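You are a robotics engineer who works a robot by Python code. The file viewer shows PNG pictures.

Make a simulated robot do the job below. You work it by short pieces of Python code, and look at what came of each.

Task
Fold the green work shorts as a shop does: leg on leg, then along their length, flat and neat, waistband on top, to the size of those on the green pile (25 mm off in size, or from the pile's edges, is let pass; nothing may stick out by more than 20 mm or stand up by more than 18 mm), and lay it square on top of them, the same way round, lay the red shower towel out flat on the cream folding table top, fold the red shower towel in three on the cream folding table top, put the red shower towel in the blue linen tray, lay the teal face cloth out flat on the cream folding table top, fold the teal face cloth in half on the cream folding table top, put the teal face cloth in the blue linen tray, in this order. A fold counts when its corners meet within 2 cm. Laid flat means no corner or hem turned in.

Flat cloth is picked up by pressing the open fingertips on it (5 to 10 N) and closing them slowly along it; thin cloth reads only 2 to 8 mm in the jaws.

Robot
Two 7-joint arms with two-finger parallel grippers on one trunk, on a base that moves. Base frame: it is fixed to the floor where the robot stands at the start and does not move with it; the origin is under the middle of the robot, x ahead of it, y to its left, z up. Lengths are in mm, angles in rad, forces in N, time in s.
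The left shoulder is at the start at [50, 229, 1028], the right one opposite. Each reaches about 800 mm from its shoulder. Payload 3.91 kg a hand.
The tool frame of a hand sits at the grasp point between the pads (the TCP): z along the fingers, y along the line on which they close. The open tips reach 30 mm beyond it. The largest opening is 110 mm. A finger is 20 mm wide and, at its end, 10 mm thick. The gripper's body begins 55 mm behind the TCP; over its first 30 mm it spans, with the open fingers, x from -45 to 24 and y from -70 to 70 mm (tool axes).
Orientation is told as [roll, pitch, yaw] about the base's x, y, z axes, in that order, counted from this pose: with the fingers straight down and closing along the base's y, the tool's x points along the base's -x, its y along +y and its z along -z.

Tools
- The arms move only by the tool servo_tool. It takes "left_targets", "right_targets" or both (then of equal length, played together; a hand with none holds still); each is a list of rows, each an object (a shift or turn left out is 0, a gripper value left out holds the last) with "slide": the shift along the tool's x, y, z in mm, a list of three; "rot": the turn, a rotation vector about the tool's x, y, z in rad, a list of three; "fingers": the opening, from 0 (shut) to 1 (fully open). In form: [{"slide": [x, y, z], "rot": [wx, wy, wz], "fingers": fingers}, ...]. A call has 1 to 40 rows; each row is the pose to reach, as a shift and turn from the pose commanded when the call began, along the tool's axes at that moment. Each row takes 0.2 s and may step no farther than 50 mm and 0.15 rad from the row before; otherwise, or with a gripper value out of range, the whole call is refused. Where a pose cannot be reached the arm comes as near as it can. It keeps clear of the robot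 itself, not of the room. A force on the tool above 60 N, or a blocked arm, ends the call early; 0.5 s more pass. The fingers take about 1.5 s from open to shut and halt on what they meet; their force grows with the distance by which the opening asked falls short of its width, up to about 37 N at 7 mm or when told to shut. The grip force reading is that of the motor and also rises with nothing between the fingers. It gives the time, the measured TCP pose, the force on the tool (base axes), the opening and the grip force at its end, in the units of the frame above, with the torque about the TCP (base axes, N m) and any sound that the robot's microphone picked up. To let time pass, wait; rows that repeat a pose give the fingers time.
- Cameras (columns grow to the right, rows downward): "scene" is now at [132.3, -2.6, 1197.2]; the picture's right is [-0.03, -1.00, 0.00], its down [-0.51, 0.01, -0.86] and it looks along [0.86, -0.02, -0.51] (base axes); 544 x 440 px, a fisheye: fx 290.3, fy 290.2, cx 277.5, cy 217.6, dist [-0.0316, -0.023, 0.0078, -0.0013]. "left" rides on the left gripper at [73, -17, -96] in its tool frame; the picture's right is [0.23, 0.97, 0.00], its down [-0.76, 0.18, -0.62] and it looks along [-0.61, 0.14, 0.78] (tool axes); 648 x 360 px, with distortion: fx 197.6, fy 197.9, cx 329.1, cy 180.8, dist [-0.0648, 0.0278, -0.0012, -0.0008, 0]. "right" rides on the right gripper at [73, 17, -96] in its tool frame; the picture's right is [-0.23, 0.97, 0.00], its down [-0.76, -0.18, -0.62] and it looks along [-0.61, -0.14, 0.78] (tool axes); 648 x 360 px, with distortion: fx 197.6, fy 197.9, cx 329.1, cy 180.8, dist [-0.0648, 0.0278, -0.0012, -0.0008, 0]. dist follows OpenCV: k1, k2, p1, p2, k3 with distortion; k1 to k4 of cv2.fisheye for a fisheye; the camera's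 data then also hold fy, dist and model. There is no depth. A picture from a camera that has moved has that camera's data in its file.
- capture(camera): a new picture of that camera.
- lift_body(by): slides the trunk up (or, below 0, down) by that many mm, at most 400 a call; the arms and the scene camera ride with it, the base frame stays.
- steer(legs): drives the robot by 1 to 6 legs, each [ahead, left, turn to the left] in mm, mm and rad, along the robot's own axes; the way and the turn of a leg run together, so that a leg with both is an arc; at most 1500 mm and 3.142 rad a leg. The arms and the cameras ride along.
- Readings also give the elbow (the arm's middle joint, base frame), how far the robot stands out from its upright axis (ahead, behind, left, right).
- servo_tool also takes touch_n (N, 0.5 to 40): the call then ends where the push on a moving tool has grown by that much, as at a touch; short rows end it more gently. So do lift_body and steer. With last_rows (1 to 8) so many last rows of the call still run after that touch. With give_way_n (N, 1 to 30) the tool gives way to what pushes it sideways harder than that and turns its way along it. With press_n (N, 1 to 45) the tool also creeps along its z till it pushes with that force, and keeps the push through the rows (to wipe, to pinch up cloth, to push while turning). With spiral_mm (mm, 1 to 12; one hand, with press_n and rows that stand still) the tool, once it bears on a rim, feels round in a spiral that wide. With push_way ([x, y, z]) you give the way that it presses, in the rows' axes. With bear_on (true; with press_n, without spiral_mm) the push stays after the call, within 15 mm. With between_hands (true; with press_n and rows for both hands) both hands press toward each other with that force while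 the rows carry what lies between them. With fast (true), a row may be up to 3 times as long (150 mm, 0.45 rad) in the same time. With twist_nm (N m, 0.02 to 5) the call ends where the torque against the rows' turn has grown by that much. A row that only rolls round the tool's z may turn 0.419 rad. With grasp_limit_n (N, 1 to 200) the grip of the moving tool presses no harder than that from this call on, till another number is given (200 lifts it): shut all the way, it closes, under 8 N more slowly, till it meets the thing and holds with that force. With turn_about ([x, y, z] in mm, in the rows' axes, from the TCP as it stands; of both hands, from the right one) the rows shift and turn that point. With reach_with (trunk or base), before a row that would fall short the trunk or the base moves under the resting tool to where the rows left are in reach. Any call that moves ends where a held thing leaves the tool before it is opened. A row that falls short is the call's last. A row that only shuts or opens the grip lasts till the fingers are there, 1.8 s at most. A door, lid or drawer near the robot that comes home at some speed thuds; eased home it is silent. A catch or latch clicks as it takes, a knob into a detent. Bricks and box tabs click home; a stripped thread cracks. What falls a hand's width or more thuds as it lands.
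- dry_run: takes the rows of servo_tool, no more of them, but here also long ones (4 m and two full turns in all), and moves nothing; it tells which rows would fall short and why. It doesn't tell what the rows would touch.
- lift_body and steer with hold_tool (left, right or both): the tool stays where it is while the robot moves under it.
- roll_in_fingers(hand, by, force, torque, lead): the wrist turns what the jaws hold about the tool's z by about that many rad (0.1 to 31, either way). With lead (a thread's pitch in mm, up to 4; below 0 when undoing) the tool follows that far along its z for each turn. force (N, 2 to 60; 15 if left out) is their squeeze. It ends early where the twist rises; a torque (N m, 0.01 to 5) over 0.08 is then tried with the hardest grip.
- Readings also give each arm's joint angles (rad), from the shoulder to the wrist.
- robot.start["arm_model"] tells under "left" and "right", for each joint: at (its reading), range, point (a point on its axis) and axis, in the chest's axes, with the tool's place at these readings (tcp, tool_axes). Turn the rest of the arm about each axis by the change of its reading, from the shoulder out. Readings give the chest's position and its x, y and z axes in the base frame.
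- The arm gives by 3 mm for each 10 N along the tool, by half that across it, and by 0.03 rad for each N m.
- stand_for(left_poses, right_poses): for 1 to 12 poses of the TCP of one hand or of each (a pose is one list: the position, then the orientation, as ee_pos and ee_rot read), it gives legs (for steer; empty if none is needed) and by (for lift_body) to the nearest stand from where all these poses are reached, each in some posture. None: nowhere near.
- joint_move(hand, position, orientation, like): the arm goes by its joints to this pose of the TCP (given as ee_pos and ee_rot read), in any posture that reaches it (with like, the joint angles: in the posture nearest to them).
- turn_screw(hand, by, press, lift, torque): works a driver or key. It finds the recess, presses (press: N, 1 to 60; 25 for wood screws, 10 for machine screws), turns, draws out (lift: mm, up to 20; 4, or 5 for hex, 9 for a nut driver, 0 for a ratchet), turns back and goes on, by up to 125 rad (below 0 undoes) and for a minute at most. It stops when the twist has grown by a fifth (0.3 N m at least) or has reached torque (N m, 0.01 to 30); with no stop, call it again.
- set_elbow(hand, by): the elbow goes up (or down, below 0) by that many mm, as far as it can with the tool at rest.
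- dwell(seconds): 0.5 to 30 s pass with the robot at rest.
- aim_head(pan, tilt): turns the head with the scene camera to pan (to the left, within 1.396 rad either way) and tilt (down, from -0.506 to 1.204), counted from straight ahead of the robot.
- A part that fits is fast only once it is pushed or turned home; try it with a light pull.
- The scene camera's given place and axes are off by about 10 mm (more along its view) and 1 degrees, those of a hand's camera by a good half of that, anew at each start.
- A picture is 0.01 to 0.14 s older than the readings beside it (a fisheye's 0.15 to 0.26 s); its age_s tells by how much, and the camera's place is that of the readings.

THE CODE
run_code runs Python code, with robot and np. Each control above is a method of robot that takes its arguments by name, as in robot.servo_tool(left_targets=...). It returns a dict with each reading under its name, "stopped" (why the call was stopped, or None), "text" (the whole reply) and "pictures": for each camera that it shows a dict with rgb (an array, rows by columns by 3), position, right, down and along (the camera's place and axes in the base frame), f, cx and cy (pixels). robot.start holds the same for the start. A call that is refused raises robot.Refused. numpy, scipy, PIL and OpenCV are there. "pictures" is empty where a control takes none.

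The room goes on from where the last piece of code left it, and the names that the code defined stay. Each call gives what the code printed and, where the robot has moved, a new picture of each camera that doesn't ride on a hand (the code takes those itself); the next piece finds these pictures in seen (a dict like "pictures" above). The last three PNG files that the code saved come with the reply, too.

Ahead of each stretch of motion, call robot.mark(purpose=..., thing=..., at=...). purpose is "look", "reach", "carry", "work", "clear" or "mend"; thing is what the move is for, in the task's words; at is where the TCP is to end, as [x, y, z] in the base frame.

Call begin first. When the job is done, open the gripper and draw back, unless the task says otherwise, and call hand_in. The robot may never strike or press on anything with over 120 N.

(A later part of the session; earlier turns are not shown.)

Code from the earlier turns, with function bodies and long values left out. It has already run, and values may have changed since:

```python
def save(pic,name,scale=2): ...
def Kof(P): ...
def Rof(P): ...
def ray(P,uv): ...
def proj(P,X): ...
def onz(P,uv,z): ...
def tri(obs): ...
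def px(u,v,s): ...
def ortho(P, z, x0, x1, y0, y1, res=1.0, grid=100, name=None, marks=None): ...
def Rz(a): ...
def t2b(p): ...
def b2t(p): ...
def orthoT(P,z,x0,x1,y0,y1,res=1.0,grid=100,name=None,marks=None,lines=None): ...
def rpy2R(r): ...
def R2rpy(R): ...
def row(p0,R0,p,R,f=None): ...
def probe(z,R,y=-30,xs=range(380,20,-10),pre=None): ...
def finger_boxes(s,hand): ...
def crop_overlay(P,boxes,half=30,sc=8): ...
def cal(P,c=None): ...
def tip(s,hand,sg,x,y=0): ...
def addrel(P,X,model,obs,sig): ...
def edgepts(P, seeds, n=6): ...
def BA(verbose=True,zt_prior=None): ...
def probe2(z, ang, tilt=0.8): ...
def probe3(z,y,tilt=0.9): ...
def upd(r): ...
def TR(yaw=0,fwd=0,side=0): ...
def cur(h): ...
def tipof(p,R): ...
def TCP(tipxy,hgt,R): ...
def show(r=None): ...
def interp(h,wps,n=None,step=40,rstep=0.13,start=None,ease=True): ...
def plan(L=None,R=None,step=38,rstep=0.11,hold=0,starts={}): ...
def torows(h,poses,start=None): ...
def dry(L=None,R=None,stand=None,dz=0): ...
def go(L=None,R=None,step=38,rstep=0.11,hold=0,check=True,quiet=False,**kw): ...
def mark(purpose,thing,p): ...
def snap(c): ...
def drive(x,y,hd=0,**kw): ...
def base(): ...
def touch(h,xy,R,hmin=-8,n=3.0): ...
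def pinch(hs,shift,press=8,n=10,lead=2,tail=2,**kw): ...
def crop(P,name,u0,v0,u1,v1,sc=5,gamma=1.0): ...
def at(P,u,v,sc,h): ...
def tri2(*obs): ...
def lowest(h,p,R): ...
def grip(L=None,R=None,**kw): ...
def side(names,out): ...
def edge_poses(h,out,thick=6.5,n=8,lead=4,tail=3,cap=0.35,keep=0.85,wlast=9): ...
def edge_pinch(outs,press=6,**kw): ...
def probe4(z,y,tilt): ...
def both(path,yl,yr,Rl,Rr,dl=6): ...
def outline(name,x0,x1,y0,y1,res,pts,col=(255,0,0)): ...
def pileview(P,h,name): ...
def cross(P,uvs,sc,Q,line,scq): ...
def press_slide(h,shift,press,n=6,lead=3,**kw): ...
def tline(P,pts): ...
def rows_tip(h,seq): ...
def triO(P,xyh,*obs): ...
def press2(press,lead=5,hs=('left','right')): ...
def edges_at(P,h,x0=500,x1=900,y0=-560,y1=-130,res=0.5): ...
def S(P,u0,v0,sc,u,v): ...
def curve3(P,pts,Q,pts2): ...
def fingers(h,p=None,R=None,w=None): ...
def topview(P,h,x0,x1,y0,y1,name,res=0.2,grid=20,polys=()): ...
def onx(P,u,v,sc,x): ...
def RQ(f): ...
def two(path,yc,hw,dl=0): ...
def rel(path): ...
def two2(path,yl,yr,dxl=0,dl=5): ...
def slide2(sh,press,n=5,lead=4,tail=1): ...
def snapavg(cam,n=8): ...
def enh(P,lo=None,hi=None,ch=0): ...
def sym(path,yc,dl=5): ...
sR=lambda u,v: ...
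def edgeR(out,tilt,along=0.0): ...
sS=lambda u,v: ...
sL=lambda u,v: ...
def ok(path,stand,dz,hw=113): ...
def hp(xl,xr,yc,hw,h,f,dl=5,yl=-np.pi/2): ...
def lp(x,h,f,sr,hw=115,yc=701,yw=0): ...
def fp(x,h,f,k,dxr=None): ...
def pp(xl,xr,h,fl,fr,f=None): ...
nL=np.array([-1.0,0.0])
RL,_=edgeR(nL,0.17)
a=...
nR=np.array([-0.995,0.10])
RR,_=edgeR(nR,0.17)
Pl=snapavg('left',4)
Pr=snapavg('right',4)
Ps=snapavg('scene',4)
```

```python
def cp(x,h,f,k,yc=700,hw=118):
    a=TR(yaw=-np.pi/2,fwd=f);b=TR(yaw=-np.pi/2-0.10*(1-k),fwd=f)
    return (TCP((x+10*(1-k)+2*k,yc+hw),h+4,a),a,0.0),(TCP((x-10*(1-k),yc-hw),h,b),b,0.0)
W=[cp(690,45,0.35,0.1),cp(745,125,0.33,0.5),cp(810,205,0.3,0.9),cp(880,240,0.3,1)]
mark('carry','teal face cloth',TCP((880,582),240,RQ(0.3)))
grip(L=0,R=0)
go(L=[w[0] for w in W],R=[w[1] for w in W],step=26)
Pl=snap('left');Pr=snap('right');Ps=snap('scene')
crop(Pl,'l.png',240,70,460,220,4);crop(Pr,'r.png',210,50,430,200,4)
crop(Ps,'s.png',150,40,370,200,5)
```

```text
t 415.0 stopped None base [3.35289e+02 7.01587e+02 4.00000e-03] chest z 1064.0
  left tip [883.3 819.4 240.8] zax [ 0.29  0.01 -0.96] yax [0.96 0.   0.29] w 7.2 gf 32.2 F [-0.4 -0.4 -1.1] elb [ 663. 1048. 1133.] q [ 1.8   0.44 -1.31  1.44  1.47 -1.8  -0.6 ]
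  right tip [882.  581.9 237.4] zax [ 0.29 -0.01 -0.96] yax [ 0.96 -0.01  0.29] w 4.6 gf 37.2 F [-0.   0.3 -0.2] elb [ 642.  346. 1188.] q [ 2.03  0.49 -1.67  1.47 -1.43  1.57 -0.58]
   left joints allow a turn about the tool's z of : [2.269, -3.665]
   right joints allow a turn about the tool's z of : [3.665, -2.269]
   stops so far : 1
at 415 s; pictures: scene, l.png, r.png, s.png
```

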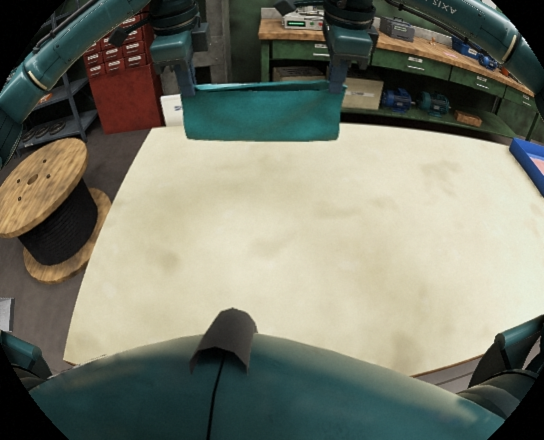

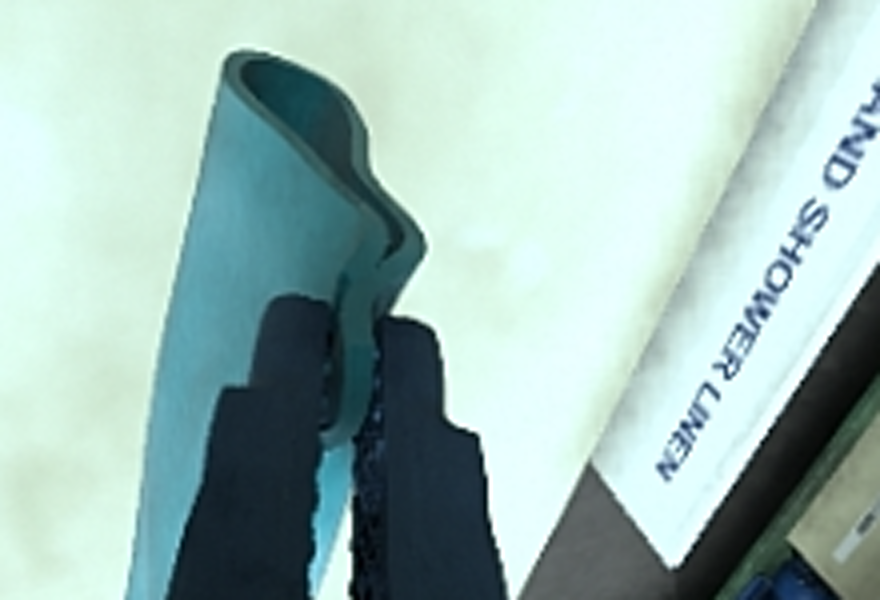

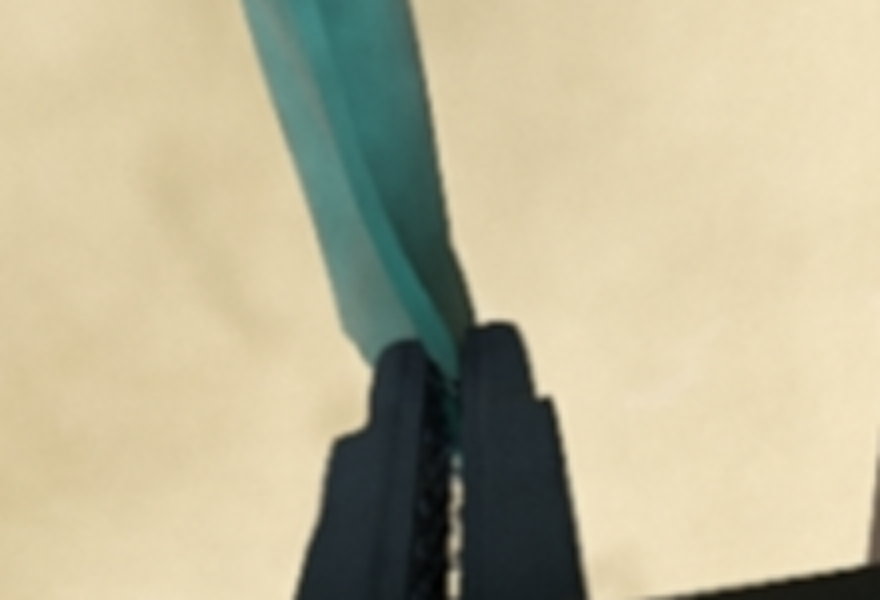

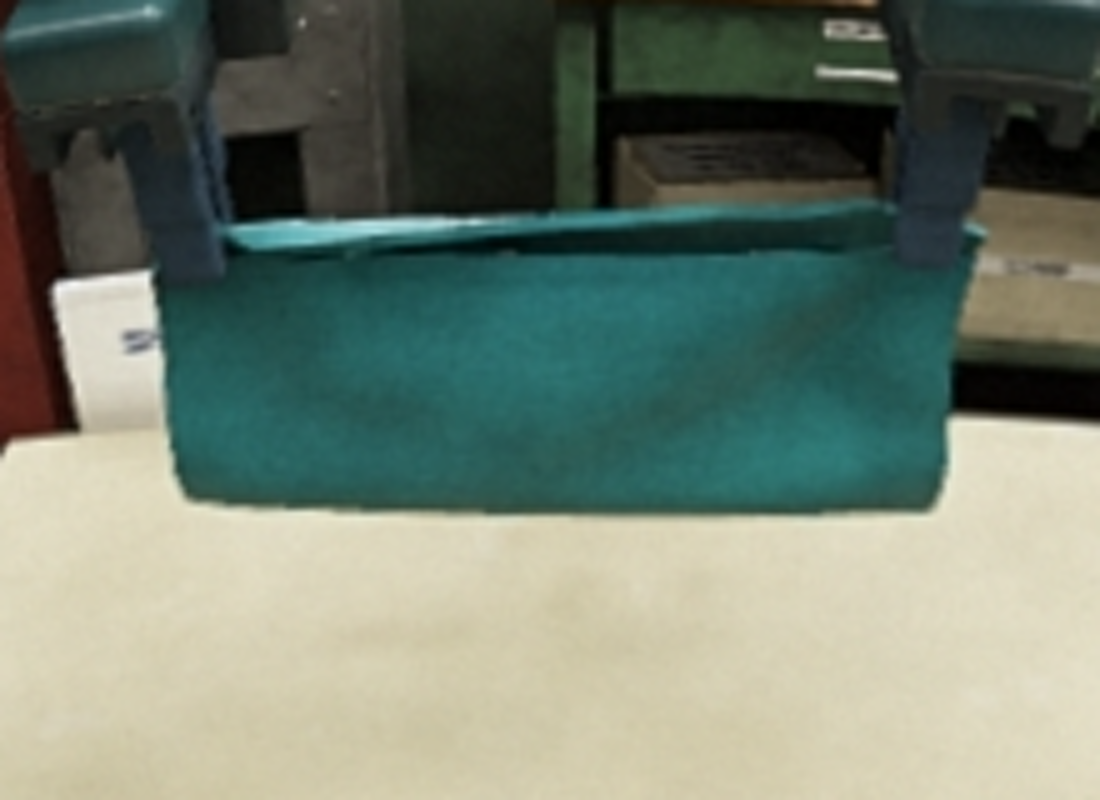

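```python
print(onx(Ps,150*5+560,40*5+513,5,880))
mark('carry','teal face cloth',TCP((882,-568),238,RQ(0.3)))
r=drive(336,-449,0.0)
show()
Pl=snap('left');Pr=snap('right');Ps=snapavg('scene',3)
save(Ps,'s.png',2);save(Pl,'l.png',2);save(Pr,'r.png',2)
```

```text
[880.  702.7 129.1]
t 426.0 stopped None base [ 3.21511e+02 -4.89663e+02 -2.90000e-02] chest z 1064.2
  left tip [ 873.2 -390.4  240.7] zax [ 0.3   0.   -0.96] yax [ 0.95 -0.03  0.3 ] w 7.2 gf 31.7 F [-0.3 -0.  -0.6] elb [ 660. -154. 1133.] q [ 1.8   0.44 -1.31  1.44  1.47 -1.8  -0.6 ]
  right tip [ 864.3 -627.3  237.6] zax [ 0.3  -0.01 -0.96] yax [ 0.95 -0.04  0.3 ] w 4.6 gf 36.8 F [0.3 0.6 0.1] elb [ 616. -855. 1188.] q [ 2.03  0.49 -1.67  1.47 -1.43  1.57 -0.59]
   stops so far : 1
at 426 s; pictures: scene, s.png, l.png, r.png
```

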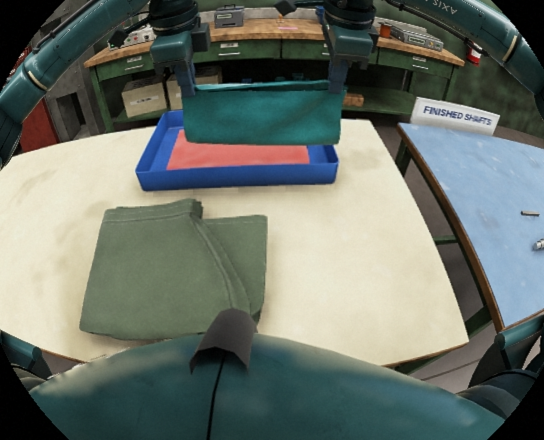

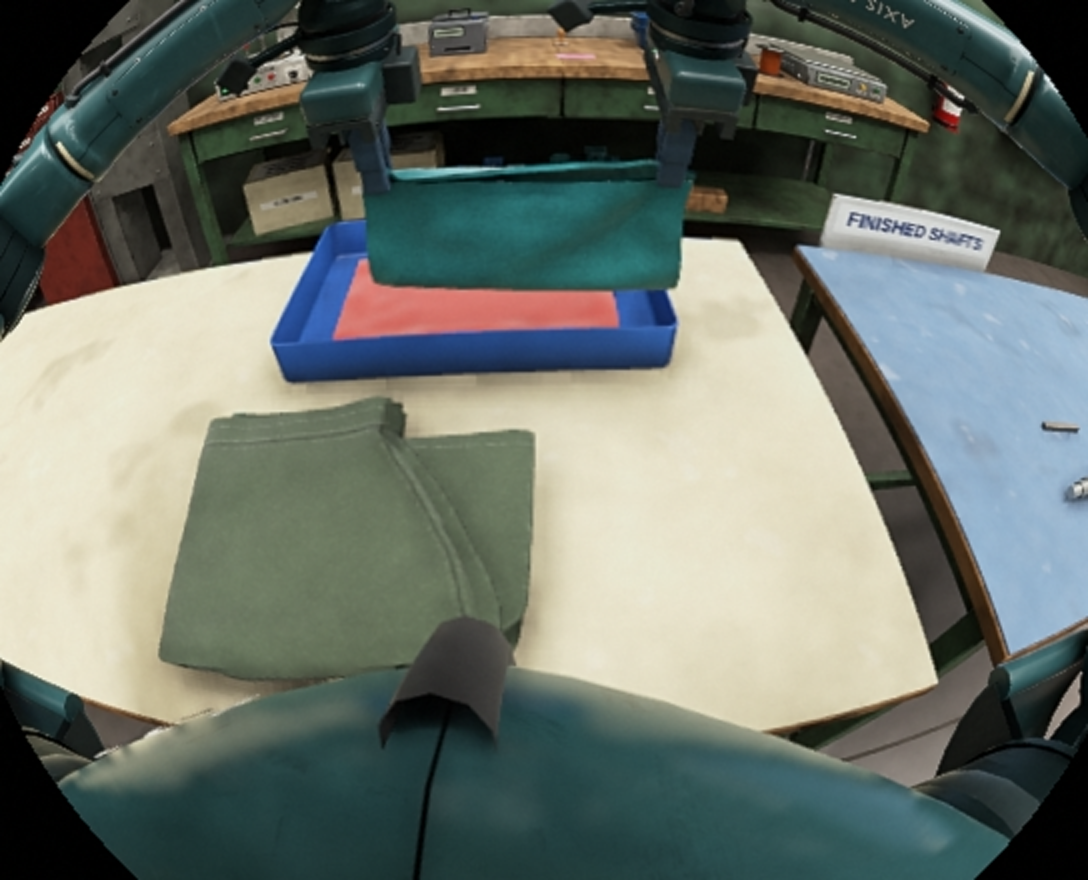

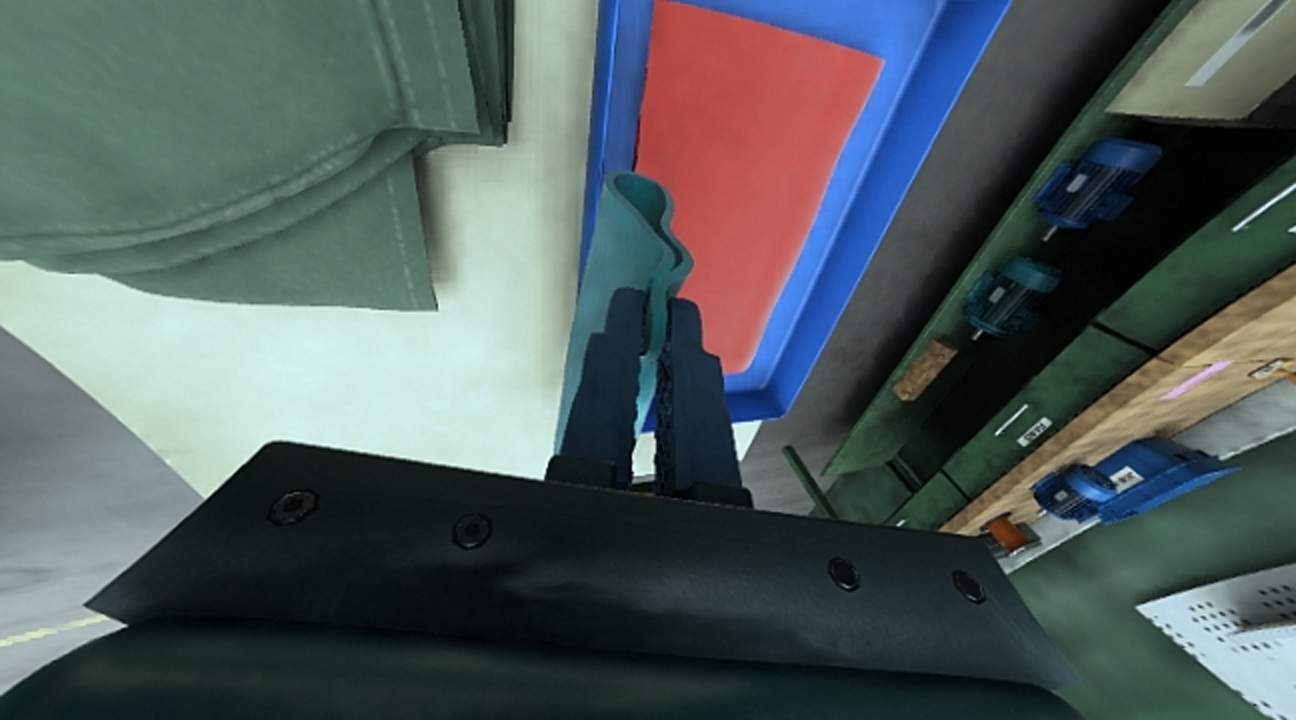

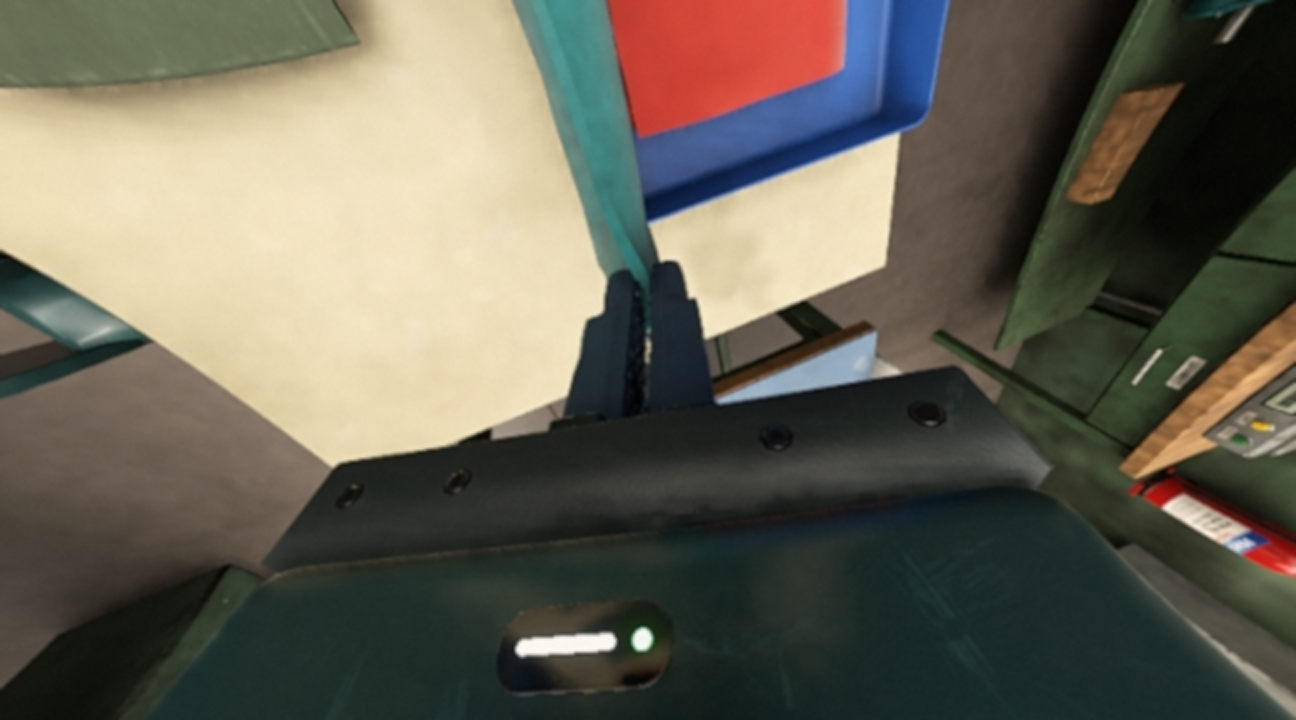

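```python
print('towel L cam',at(Pl,883,60,2,24),at(Pl,655,0,2,24),at(Pl,748,372,2,24))
print('towel R cam',at(Pr,843,70,2,20),at(Pr,638,137,2,20))
print('scene',at(Ps,359,261,2,22),at(Ps,335,337,2,22),at(Ps,619,326,2,22))
print('tray rim',at(Ps,273,344,2,63),at(Ps,677,325,2,63),at(Ps,329,224,2,63),at(Pr,918,125,2,63))
TP=[(985,215,0.5),(1075,175,0.8),(1085,150,0.8),(1050,115,0.68),(1005,72,0.52),(970,46,0.42)]
a=two(TP,-450,118.5,4);print(dry(a['L'],a['R']))
for x,h,f in TP[2:]:
    print(lowest('right',TCP((x,-568),h,RQ(f)),RQ(f)),lowest('left',TCP((x,-332),h,RQ(f)),RQ(f)))
```

```text
towel L cam [1117.2 -283.9] [ 921.3 -290.5] [1117.6 -620.2]
towel R cam [1113.7 -613.2] [ 924.6 -612.3]
scene [1114.6 -278. ] [ 943.5 -285.8] [ 941.4 -611.9]
tray rim [ 887.2 -236. ] [ 889.7 -662. ] [1162.  -228.1] [1157.8 -664.8]
every row is in reach
('cam', array([1006., -495.,  250.]), 'body', array([ 975., -544.,  159.])) ('cam', array([ 983., -259.,  226.]), 'body', array([ 975., -308.,  159.]))
('cam', array([ 984., -495.,  224.]), 'body', array([ 942., -544.,  137.])) ('cam', array([ 958., -259.,  202.]), 'body', array([ 942., -308.,  137.]))
('cam', array([ 957., -495.,  190.]), 'body', array([ 902., -613.,  111.])) ('cam', array([ 928., -259.,  173.]), 'body', array([ 902., -377.,  111.]))
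('cam', array([ 934., -495.,  168.]), 'body', array([ 871., -613.,   95.])) ('cam', array([ 903., -259.,  154.]), 'body', array([ 871., -377.,   95.]))
at 426 s; pictures: scene
```

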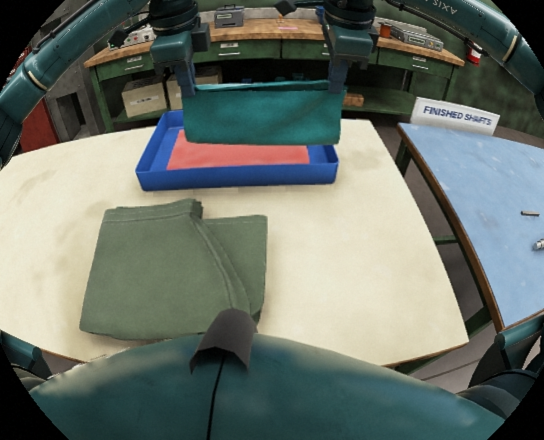

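```python
TP=[(965,222,0.48),(1055,185,0.74),(1078,148,0.78),(1048,112,0.68),(1008,74,0.54),(972,46,0.44)]
mark('carry','teal face cloth',TCP((972,-568),46,RQ(0.44)))
go(**two(TP,-450,118.5,4),step=26)
Pl=snapavg('left',3);Pr=snapavg('right',3);Ps=snapavg('scene',3)
crop(Ps,'s.png',120,70,360,210,5);save(Pl,'l.png',2);save(Pr,'r.png',2)
```

```text
t 429.6 stopped None base [ 3.21541e+02 -4.89217e+02 -2.90000e-02] chest z 1064.4
  left tip [ 971.8 -330.6   50. ] zax [ 0.42  0.   -0.91] yax [0.91 0.   0.42] w 7.1 gf 32.2 F [-0.4 -0.3 -0.9] elb [ 657. -128. 1035.] q [ 1.46  0.54 -1.44  1.32  1.13 -1.31 -0.73]
  right tip [ 971.7 -567.9   45.9] zax [ 0.43  0.   -0.9 ] yax [0.9  0.   0.43] w 3.8 gf 37.1 F [0.6 0.7 0. ] elb [ 670. -780. 1087.] q [ 1.66  0.23 -1.81  1.14 -1.76  1.13 -0.6 ]
   left joints allow a turn about the tool's z of : [2.269, -4.712]
   right joints allow a turn about the tool's z of : [3.665, -2.269]
   stops so far : 1
at 430 s; pictures: scene, s.png, l.png, r.png
```

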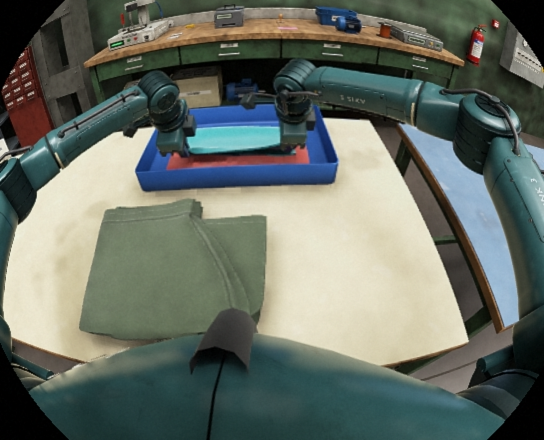

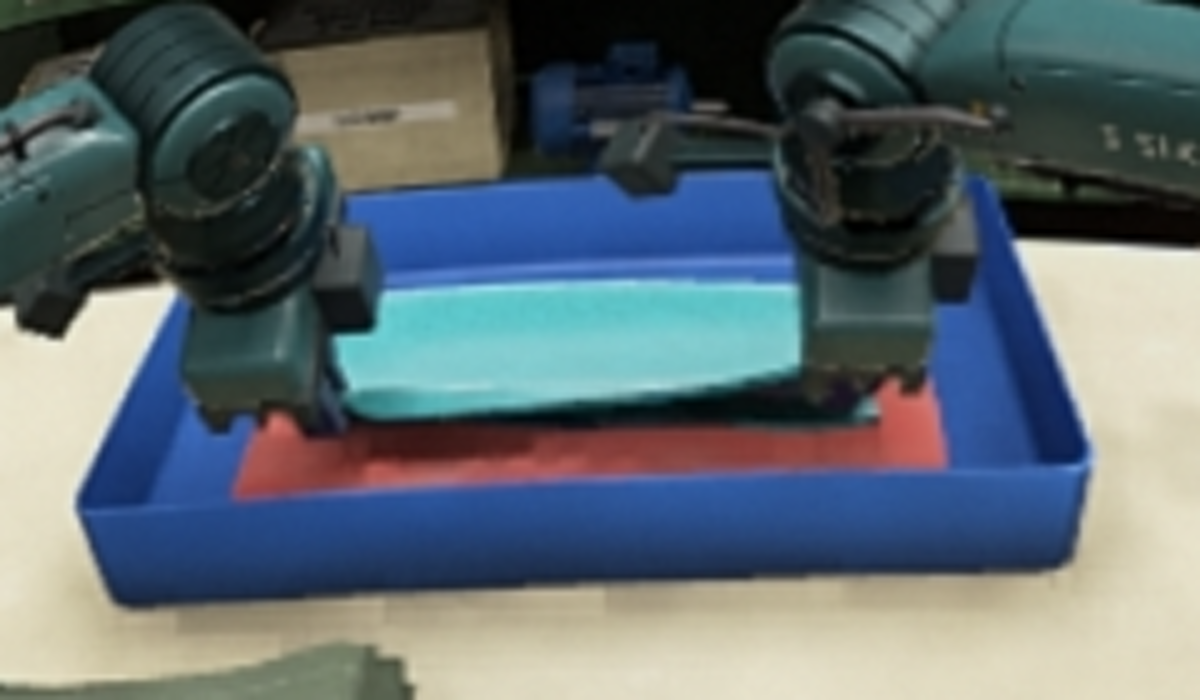

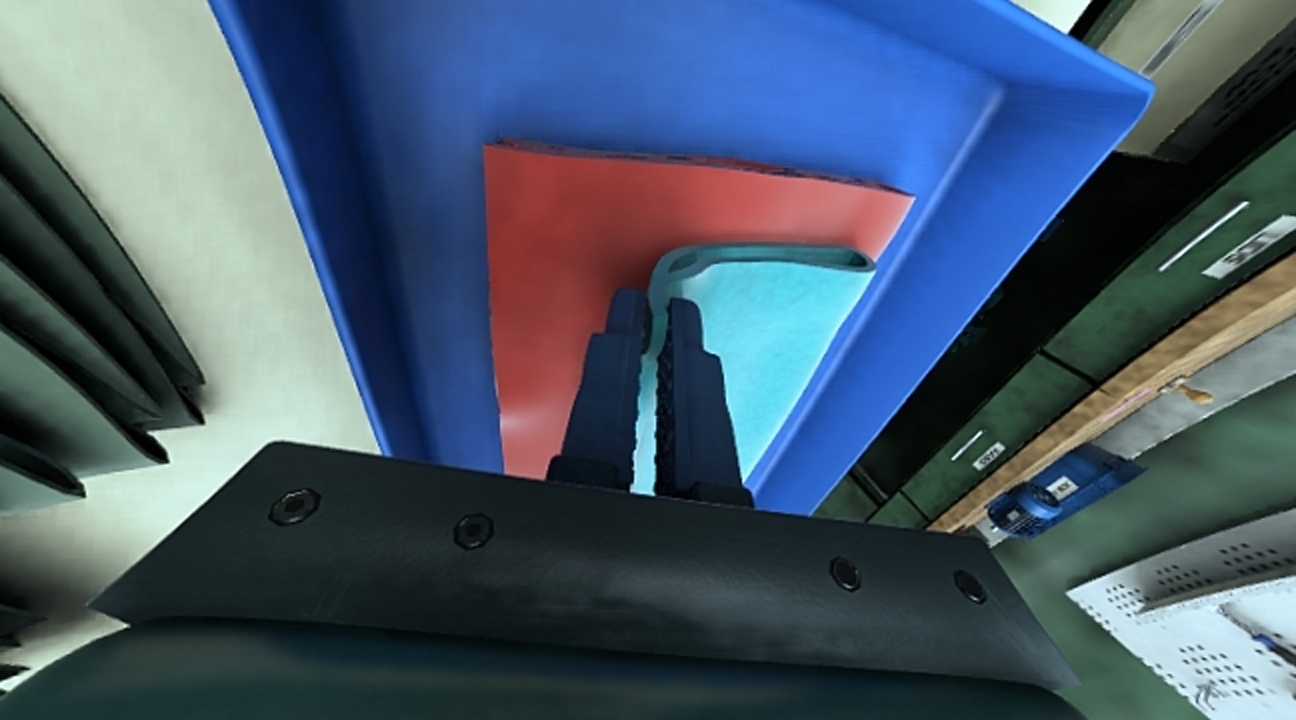

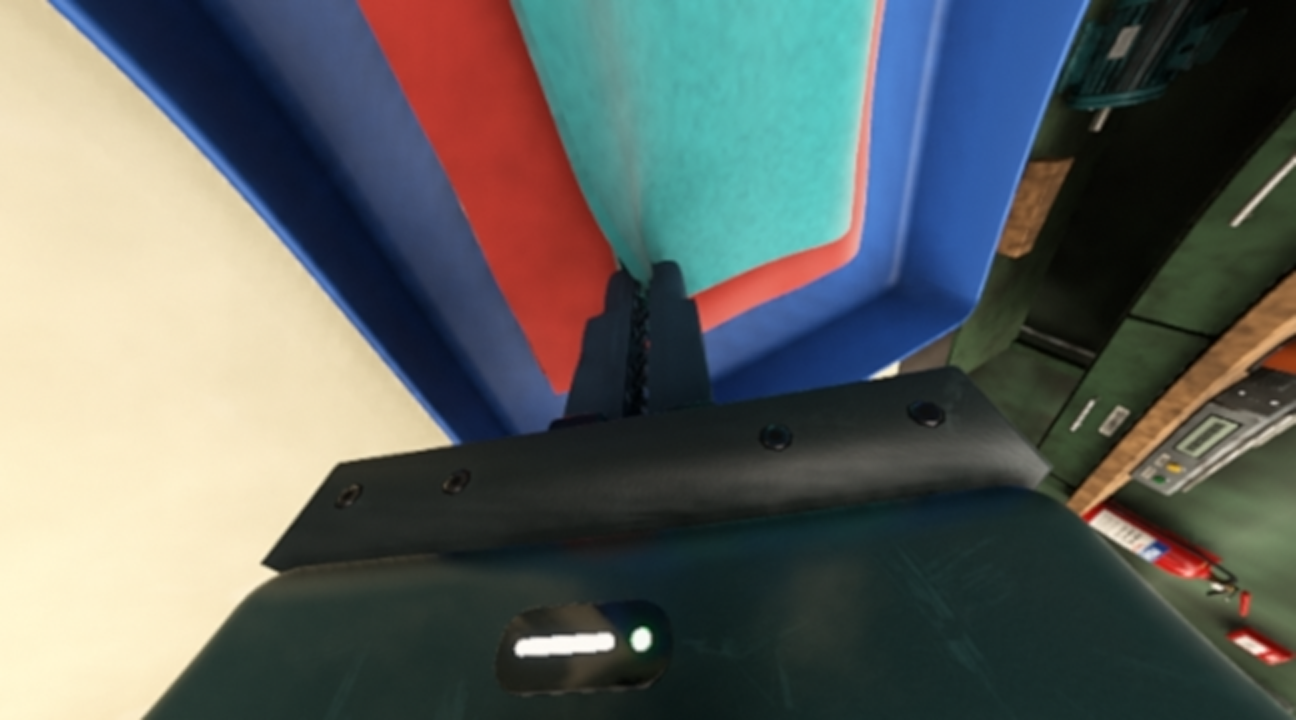

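```python
Ps=snapavg('scene',12);Pr=snapavg('right',6);Pl=snapavg('left',6)
crop(Ps,'s.png',215,115,320,175,12,gamma=0.7);crop(Pr,'r.png',230,70,440,220,6,gamma=0.8);crop(Pl,'l.png',290,100,450,210,8,gamma=0.8)
for h in (22,26,30): print(h,at(*S(Ps,120,70,5,878,422),h),at(*S(Ps,120,70,5,750,425),h),at(*S(Ps,120,70,5,600,427),h))
print('fold R',at(Pr,848,232,2,34),'fold L',at(Pl,872,266,2,40))
```

```text
22 [ 976.  -583.3] [ 975.5 -523.8] [ 978.  -454.2]
26 [ 970.4 -582.5] [ 970.  -523.7] [ 972.5 -454.8]
30 [ 964.9 -581.8] [ 964.4 -523.5] [ 966.9 -455.3]
fold R [1083.7 -588.3] fold L [1093.8 -314.1]
at 430 s; pictures: s.png, r.png, l.png
```

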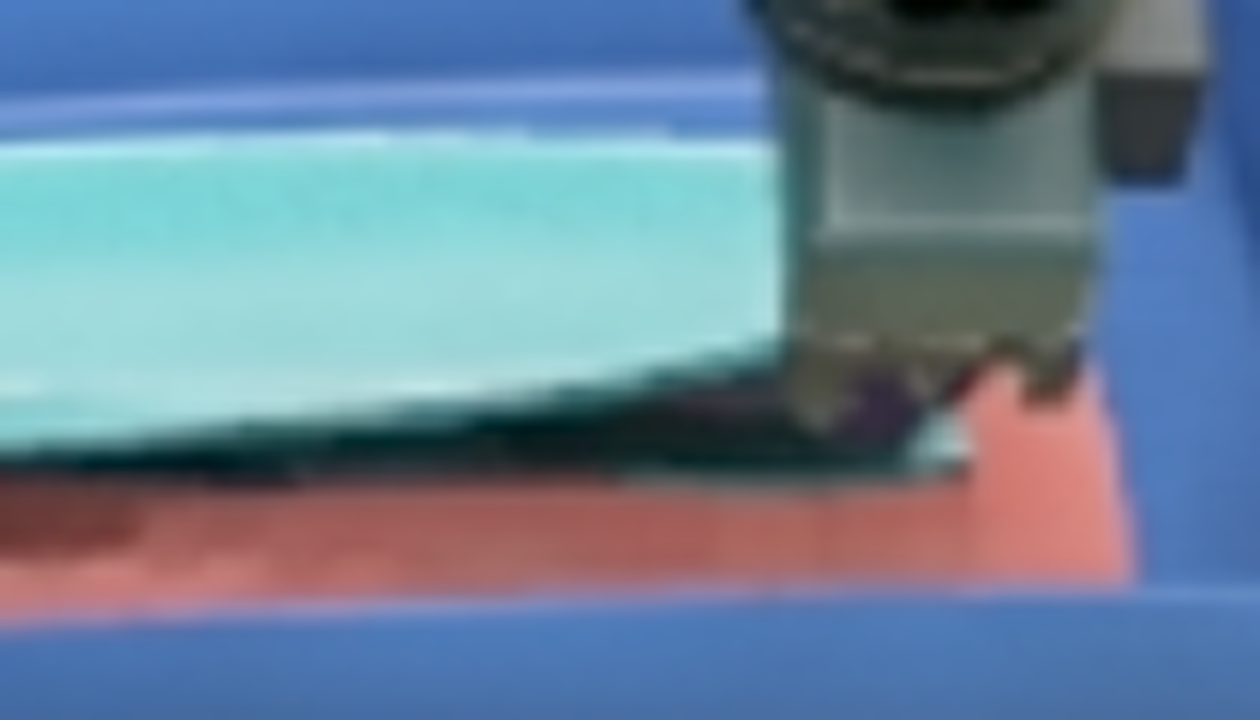

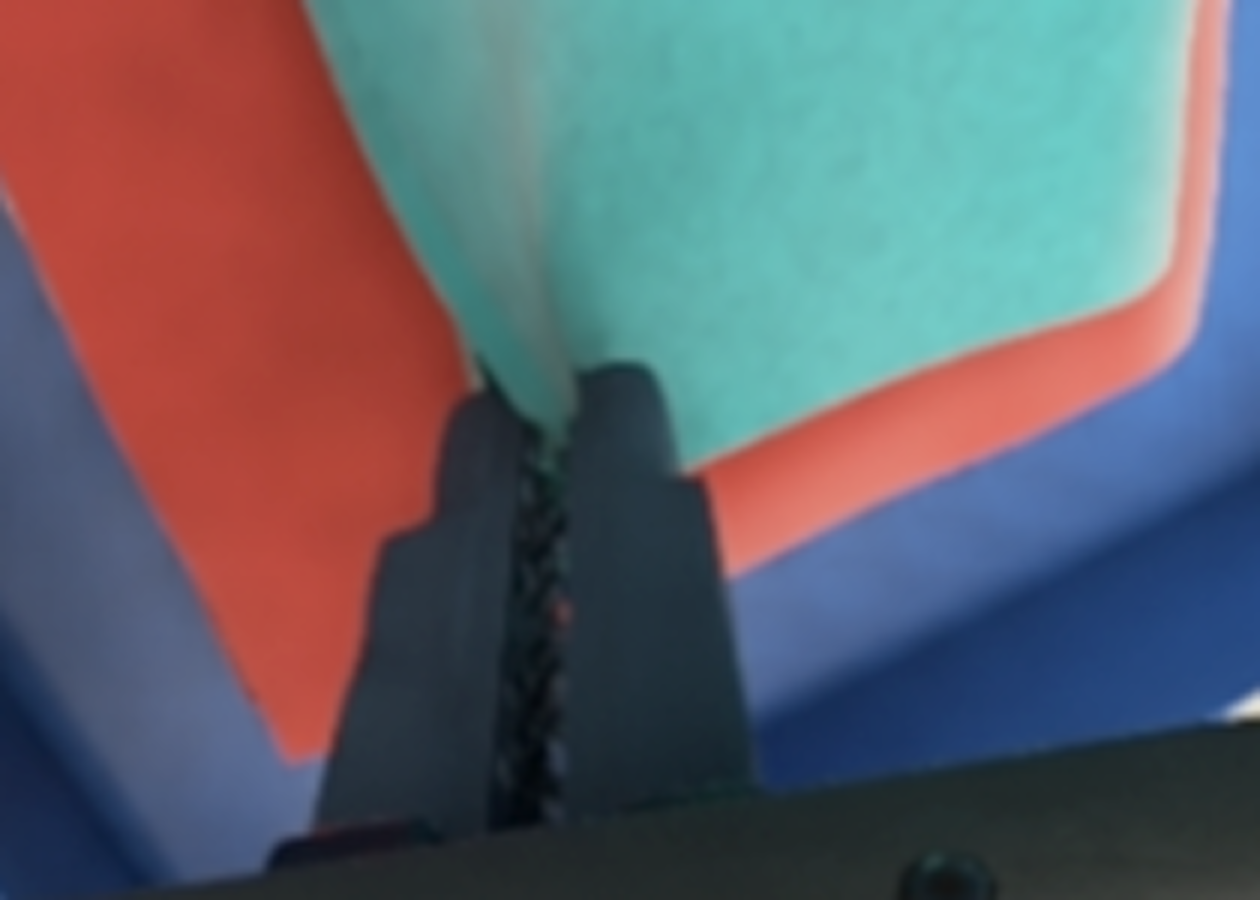

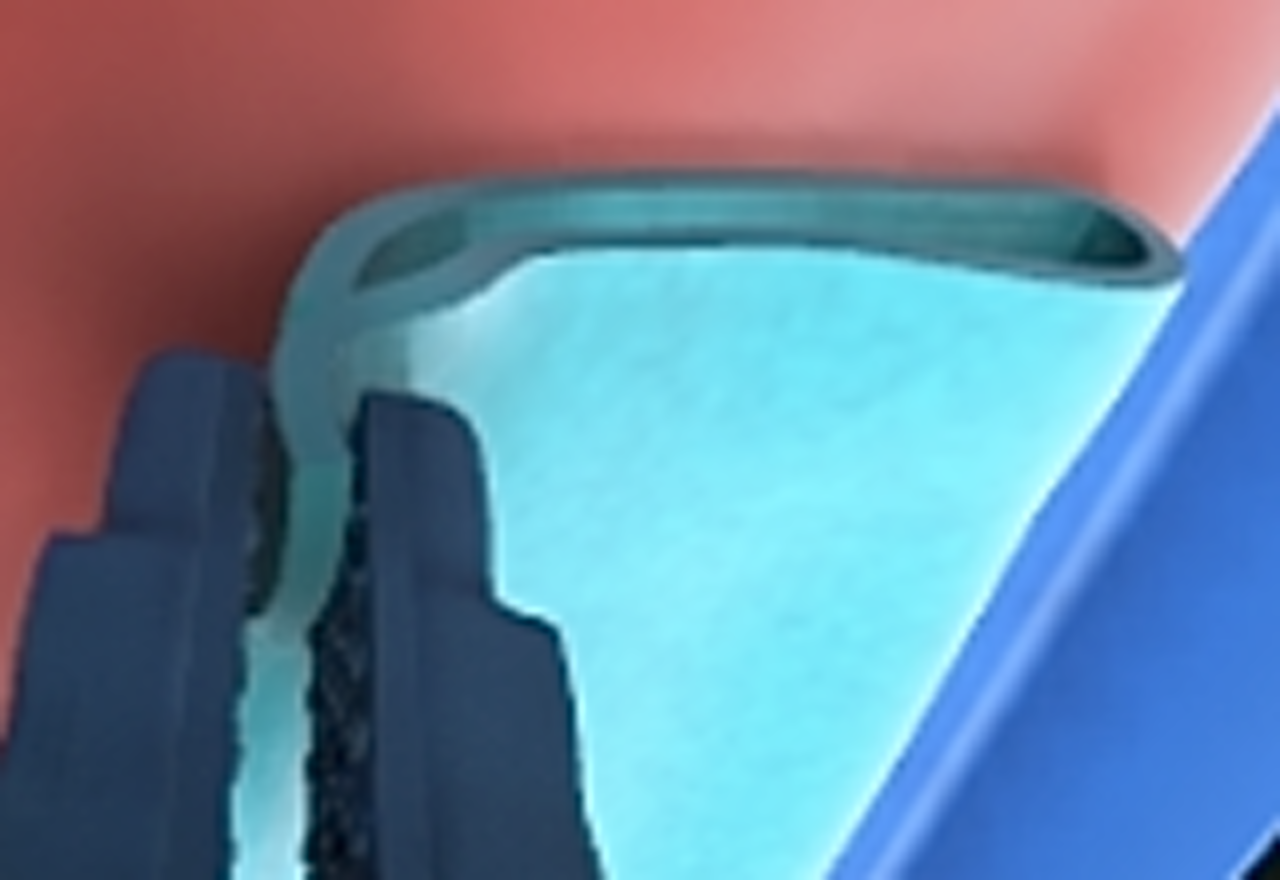

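```python
for h in (18,22,26,30,34): print(h,'Rcam sliver',at(*S(Pr,230,70,6,466,360),h),at(*S(Pr,230,70,6,475,388),h),' scene hem',at(*S(Ps,215,115,12,800,485),h),'corner',at(*S(Ps,215,115,12,968,465),h))
for h in (28,34,40): print(h,'fold',at(*S(Pr,230,70,6,1172,250),h),at(*S(Pr,230,70,6,1195,10),h),'scene fold',at(*S(Ps,215,115,12,760,145),h+4))
# where do the fingertips project in the scene picture?
p,R=cur('right');print([q.round(1) for q in fingers('right')])
for x in (962,970): print('scene finger tip',onx(*S(Ps,215,115,12,870,445),x))
print('towel corner near R',[at(*S(Pr,230,70,6,288,765),h) for h in (16,20,24)])
print('towel right edge scene',[at(*S(Ps,215,115,12,1135,585),h) for h in (16,20,24)])
```

```text
18 Rcam sliver [ 970.4 -564.4] [ 970.5 -568.8]  scene hem [ 978.5 -551. ] corner [ 984.4 -584.4]
22 Rcam sliver [ 969.4 -562.7] [ 969.5 -567. ]  scene hem [ 973.  -550.5] corner [ 978.8 -583.6]
26 Rcam sliver [ 968.4 -561.1] [ 968.5 -565.2]  scene hem [ 967.5 -550.1] corner [ 973.3 -582.9]
30 Rcam sliver [ 967.4 -559.4] [ 967.5 -563.4]  scene hem [ 962.  -549.7] corner [ 967.7 -582.1]
34 Rcam sliver [ 966.4 -557.7] [ 966.5 -561.6]  scene hem [ 956.5 -549.2] corner [ 962.1 -581.3]
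28 fold [1091.5 -587.7] [1092.5 -550.6] scene fold [1087.2 -548.9]
34 fold [1084.8 -584.1] [1085.8 -548.5] scene fold [1077.  -548.3]
40 fold [1078.2 -580.4] [1079.1 -546.4] scene fold [1066.7 -547.7]
[array([[ 973.4, -577.9,   46.7],
       [ 973.4, -557.9,   46.7],
       [ 982.4, -557.9,   51. ],
       [ 982.5, -577.9,   51. ]]), array([[ 970. , -577.9,   45.1],
       [ 970. , -557.9,   45.1],
       [ 960.9, -557.9,   40.8],
       [ 961. , -577.9,   40.8]])]
scene finger tip [ 962.  -562.6   39.1]
scene finger tip [ 970.  -563.4   33.4]
towel corner near R [array([ 923.9, -616.4]), array([ 924.2, -613.4]), array([ 924.4, -610.4])]
towel right edge scene [array([ 947.4, -612.7]), array([ 942.3, -611.6]), array([ 937.1, -610.6])]
at 430 s; pictures: none, as the robot has not moved
```

```python
mark('mend','teal face cloth',TCP((993,-568),43,RQ(0.44)))
go(R=[(TCP((984,-568),60,RQ(0.42)),RQ(0.42)),(TCP((997,-568),54,RQ(0.42)),RQ(0.42)),(TCP((993,-568),43,RQ(0.44)),RQ(0.44))],step=10)
Ps=snapavg('scene',10);Pr=snapavg('right',6);Pl=snapavg('left',4)
crop(Ps,'s.png',170,105,330,180,8,gamma=0.7);crop(Pr,'r.png',230,50,440,220,6,gamma=0.8);crop(Pl,'l.png',290,100,450,210,6,gamma=0.8)
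```

```text
t 430.9 stopped None base [ 3.21395e+02 -4.89387e+02 -2.90000e-02] chest z 1064.4
  left tip [ 971.9 -331.    50.4] zax [ 0.42  0.   -0.91] yax [ 0.91 -0.    0.42] w 7.1 gf 31.3 F [-0.1 -0.7 -0.8] elb [ 657. -128. 1035.] q [ 1.46  0.53 -1.44  1.32  1.13 -1.31 -0.73]
  right tip [ 992.8 -568.3   43.3] zax [ 0.43 -0.   -0.9 ] yax [0.9  0.   0.43] w 3.8 gf 36.9 F [0.5 1.  1. ] elb [ 673. -762. 1079.] q [ 1.63  0.17 -1.8   0.99 -1.74  1.12 -0.7 ]
   right joints allow a turn about the tool's z of : [3.665, -2.269]
   stops so far : 1
at 431 s; pictures: scene, s.png, r.png, l.png
```

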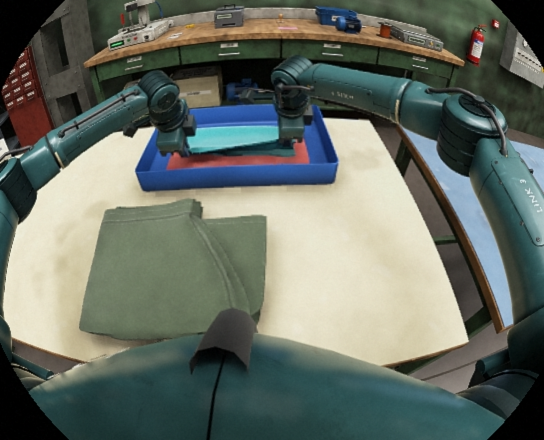

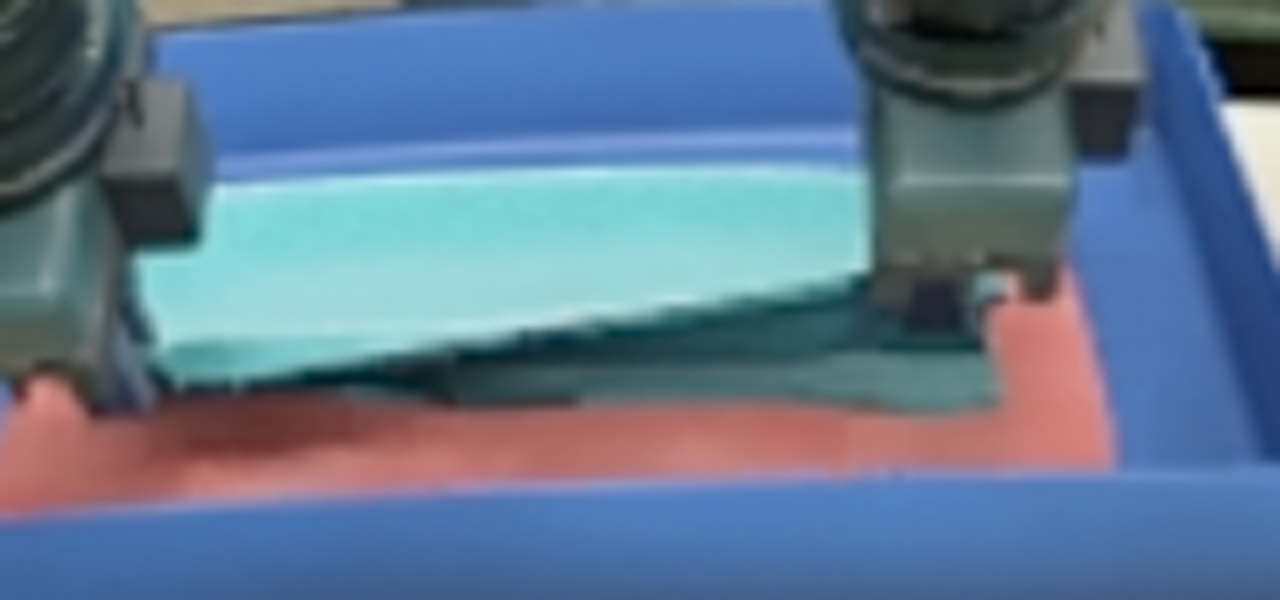

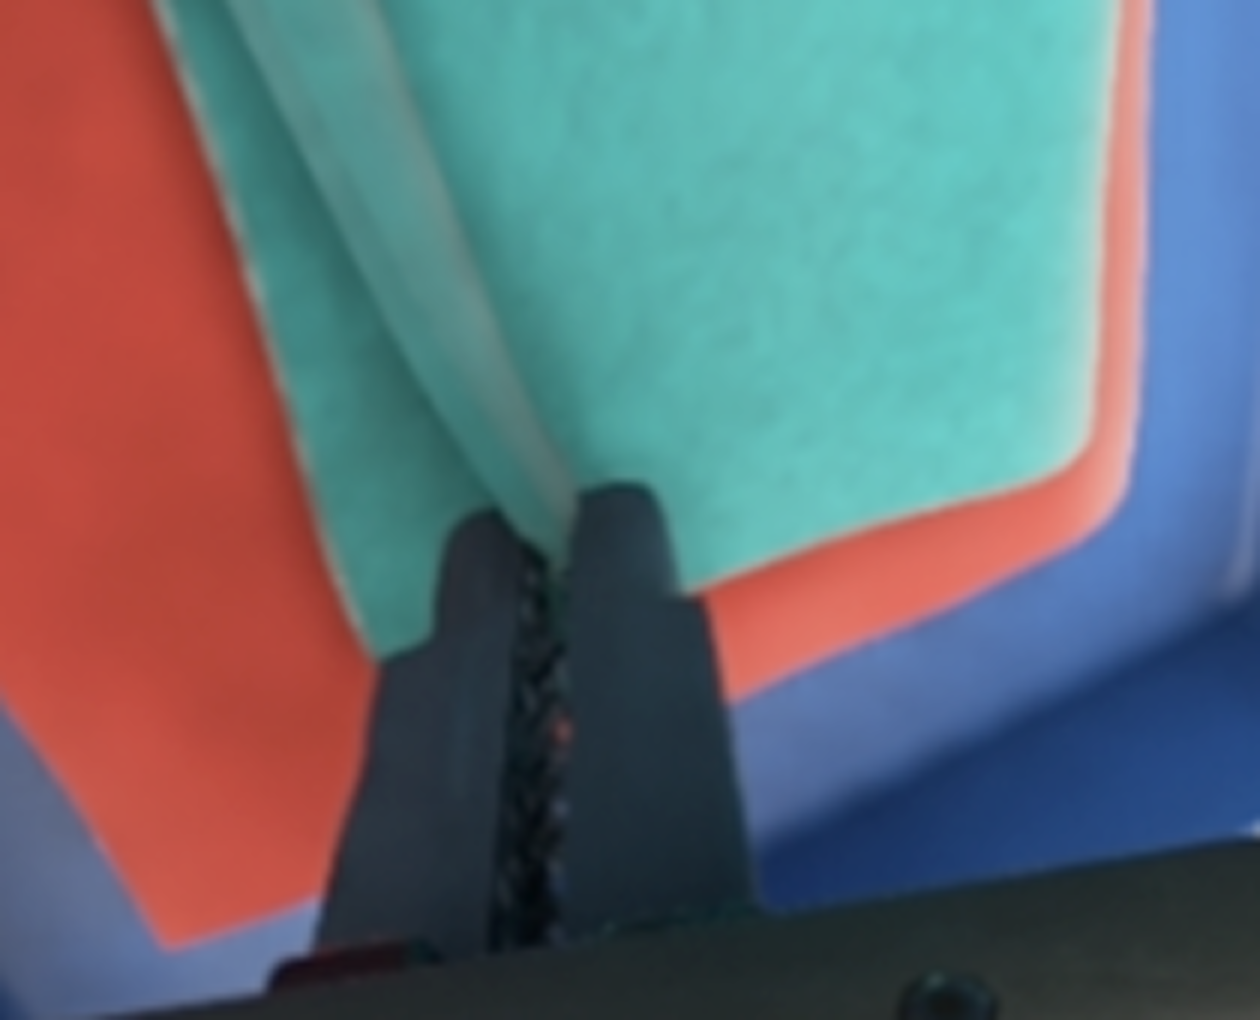

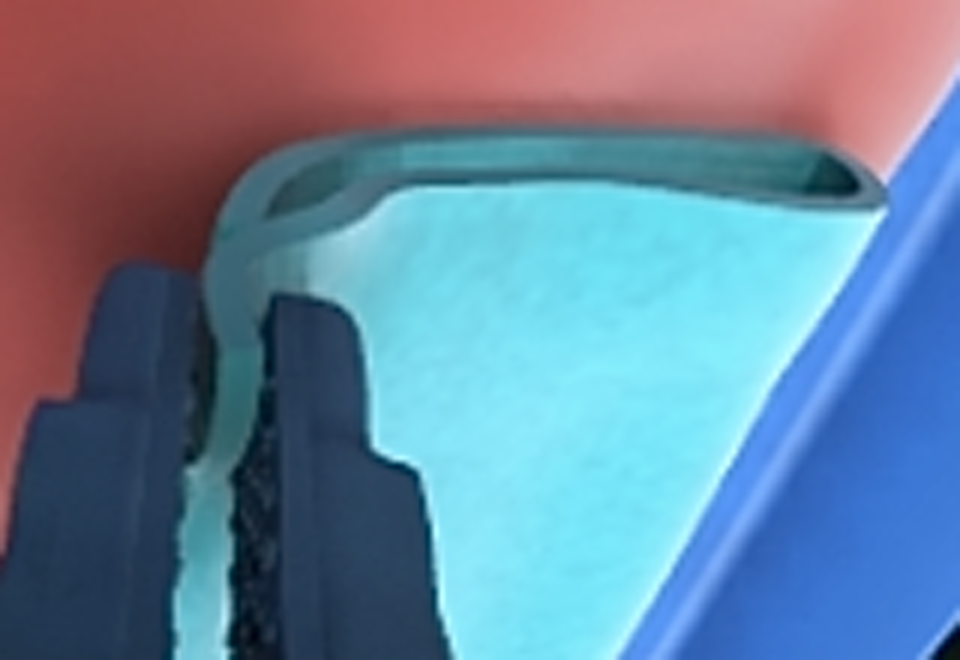

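```python
print('lower corner',tri2(S(Pr,230,50,6,375,660),S(Ps,170,105,8,1000,402)),[at(*S(Pr,230,50,6,375,660),h) for h in (22,26)])
for h in (28,34,40): print(h,'fold',at(*S(Pr,230,50,6,1092,420),h),at(*S(Pr,230,50,6,1118,10),h),'scene fold',at(*S(Ps,170,105,8,860,172),h+4), 'side',at(*S(Pr,230,50,6,700,592),h),at(*S(Pr,230,50,6,900,522),h))
print('towel far',at(*S(Pr,230,50,6,1130,480),18))
```

```text
lower corner (array([ 970. , -581. ,   23.7]), [0.4, 0.4]) [array([ 970.1, -581.5]), array([ 969.7, -579.3])]
28 fold [1092.7 -589. ] [1094.6 -530.7] scene fold [1090.3 -547.1] side [1017.8 -589. ] [1053.8 -592. ]
34 fold [1086.8 -585.2] [1088.6 -529.4] scene fold [1079.9 -546.5] side [1015.1 -585.2] [1049.5 -588.1]
40 fold [1080.9 -581.4] [1082.6 -528.1] scene fold [1069.6 -545.9] side [1012.4 -581.5] [1045.3 -584.2]
towel far [1112.6 -610.5]
at 431 s; pictures: none, as the robot has not moved
```

```python
mark('clear','teal face cloth',TCP((950,-325),140,RQ(0.2)))
go(L=[(TCP((970,-331),45,RQ(0.46)),RQ(0.46))],step=8,quiet=True)
grip(L=0.25)
go(L=[(TCP((954,-331),50,RQ(0.4)),RQ(0.4)),(TCP((946,-331),80,RQ(0.32)),RQ(0.32)),(TCP((955,-325),130,RQ(0.25)),RQ(0.25))],step=20)
Ps=snapavg('scene',10);Pr=snapavg('right',4);Pl=snapavg('left',6)
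crop(Ps,'s.png',160,105,330,180,8,gamma=0.7);crop(Pr,'r.png',230,50,440,220,4,gamma=0.8);crop(Pl,'l.png',250,60,450,220,6,gamma=0.8)
```

```text
t 433.6 stopped None base [ 3.21434e+02 -4.89479e+02 -2.90000e-02] chest z 1068.3
  left tip [ 955.1 -324.7  129.6] zax [ 0.25 -0.01 -0.97] yax [ 0.97 -0.    0.25] w 27.1 gf 0.1 F [-0.2  0.3 -0.6] elb [ 665. -146. 1079.] q [ 1.6   0.48 -1.37  1.17  1.35 -1.58 -0.87]
  right tip [ 992.6 -568.1   43.2] zax [ 0.42 -0.   -0.91] yax [0.91 0.   0.42] w 3.8 gf 37.7 F [ 0.5 -0.1  1.1] elb [ 672. -761. 1081.] q [ 1.63  0.17 -1.8   0.99 -1.74  1.12 -0.7 ]
   left joints allow a turn about the tool's z of : [2.094, -4.189]
   stops so far : 1
at 434 s; pictures: scene, s.png, r.png, l.png
```

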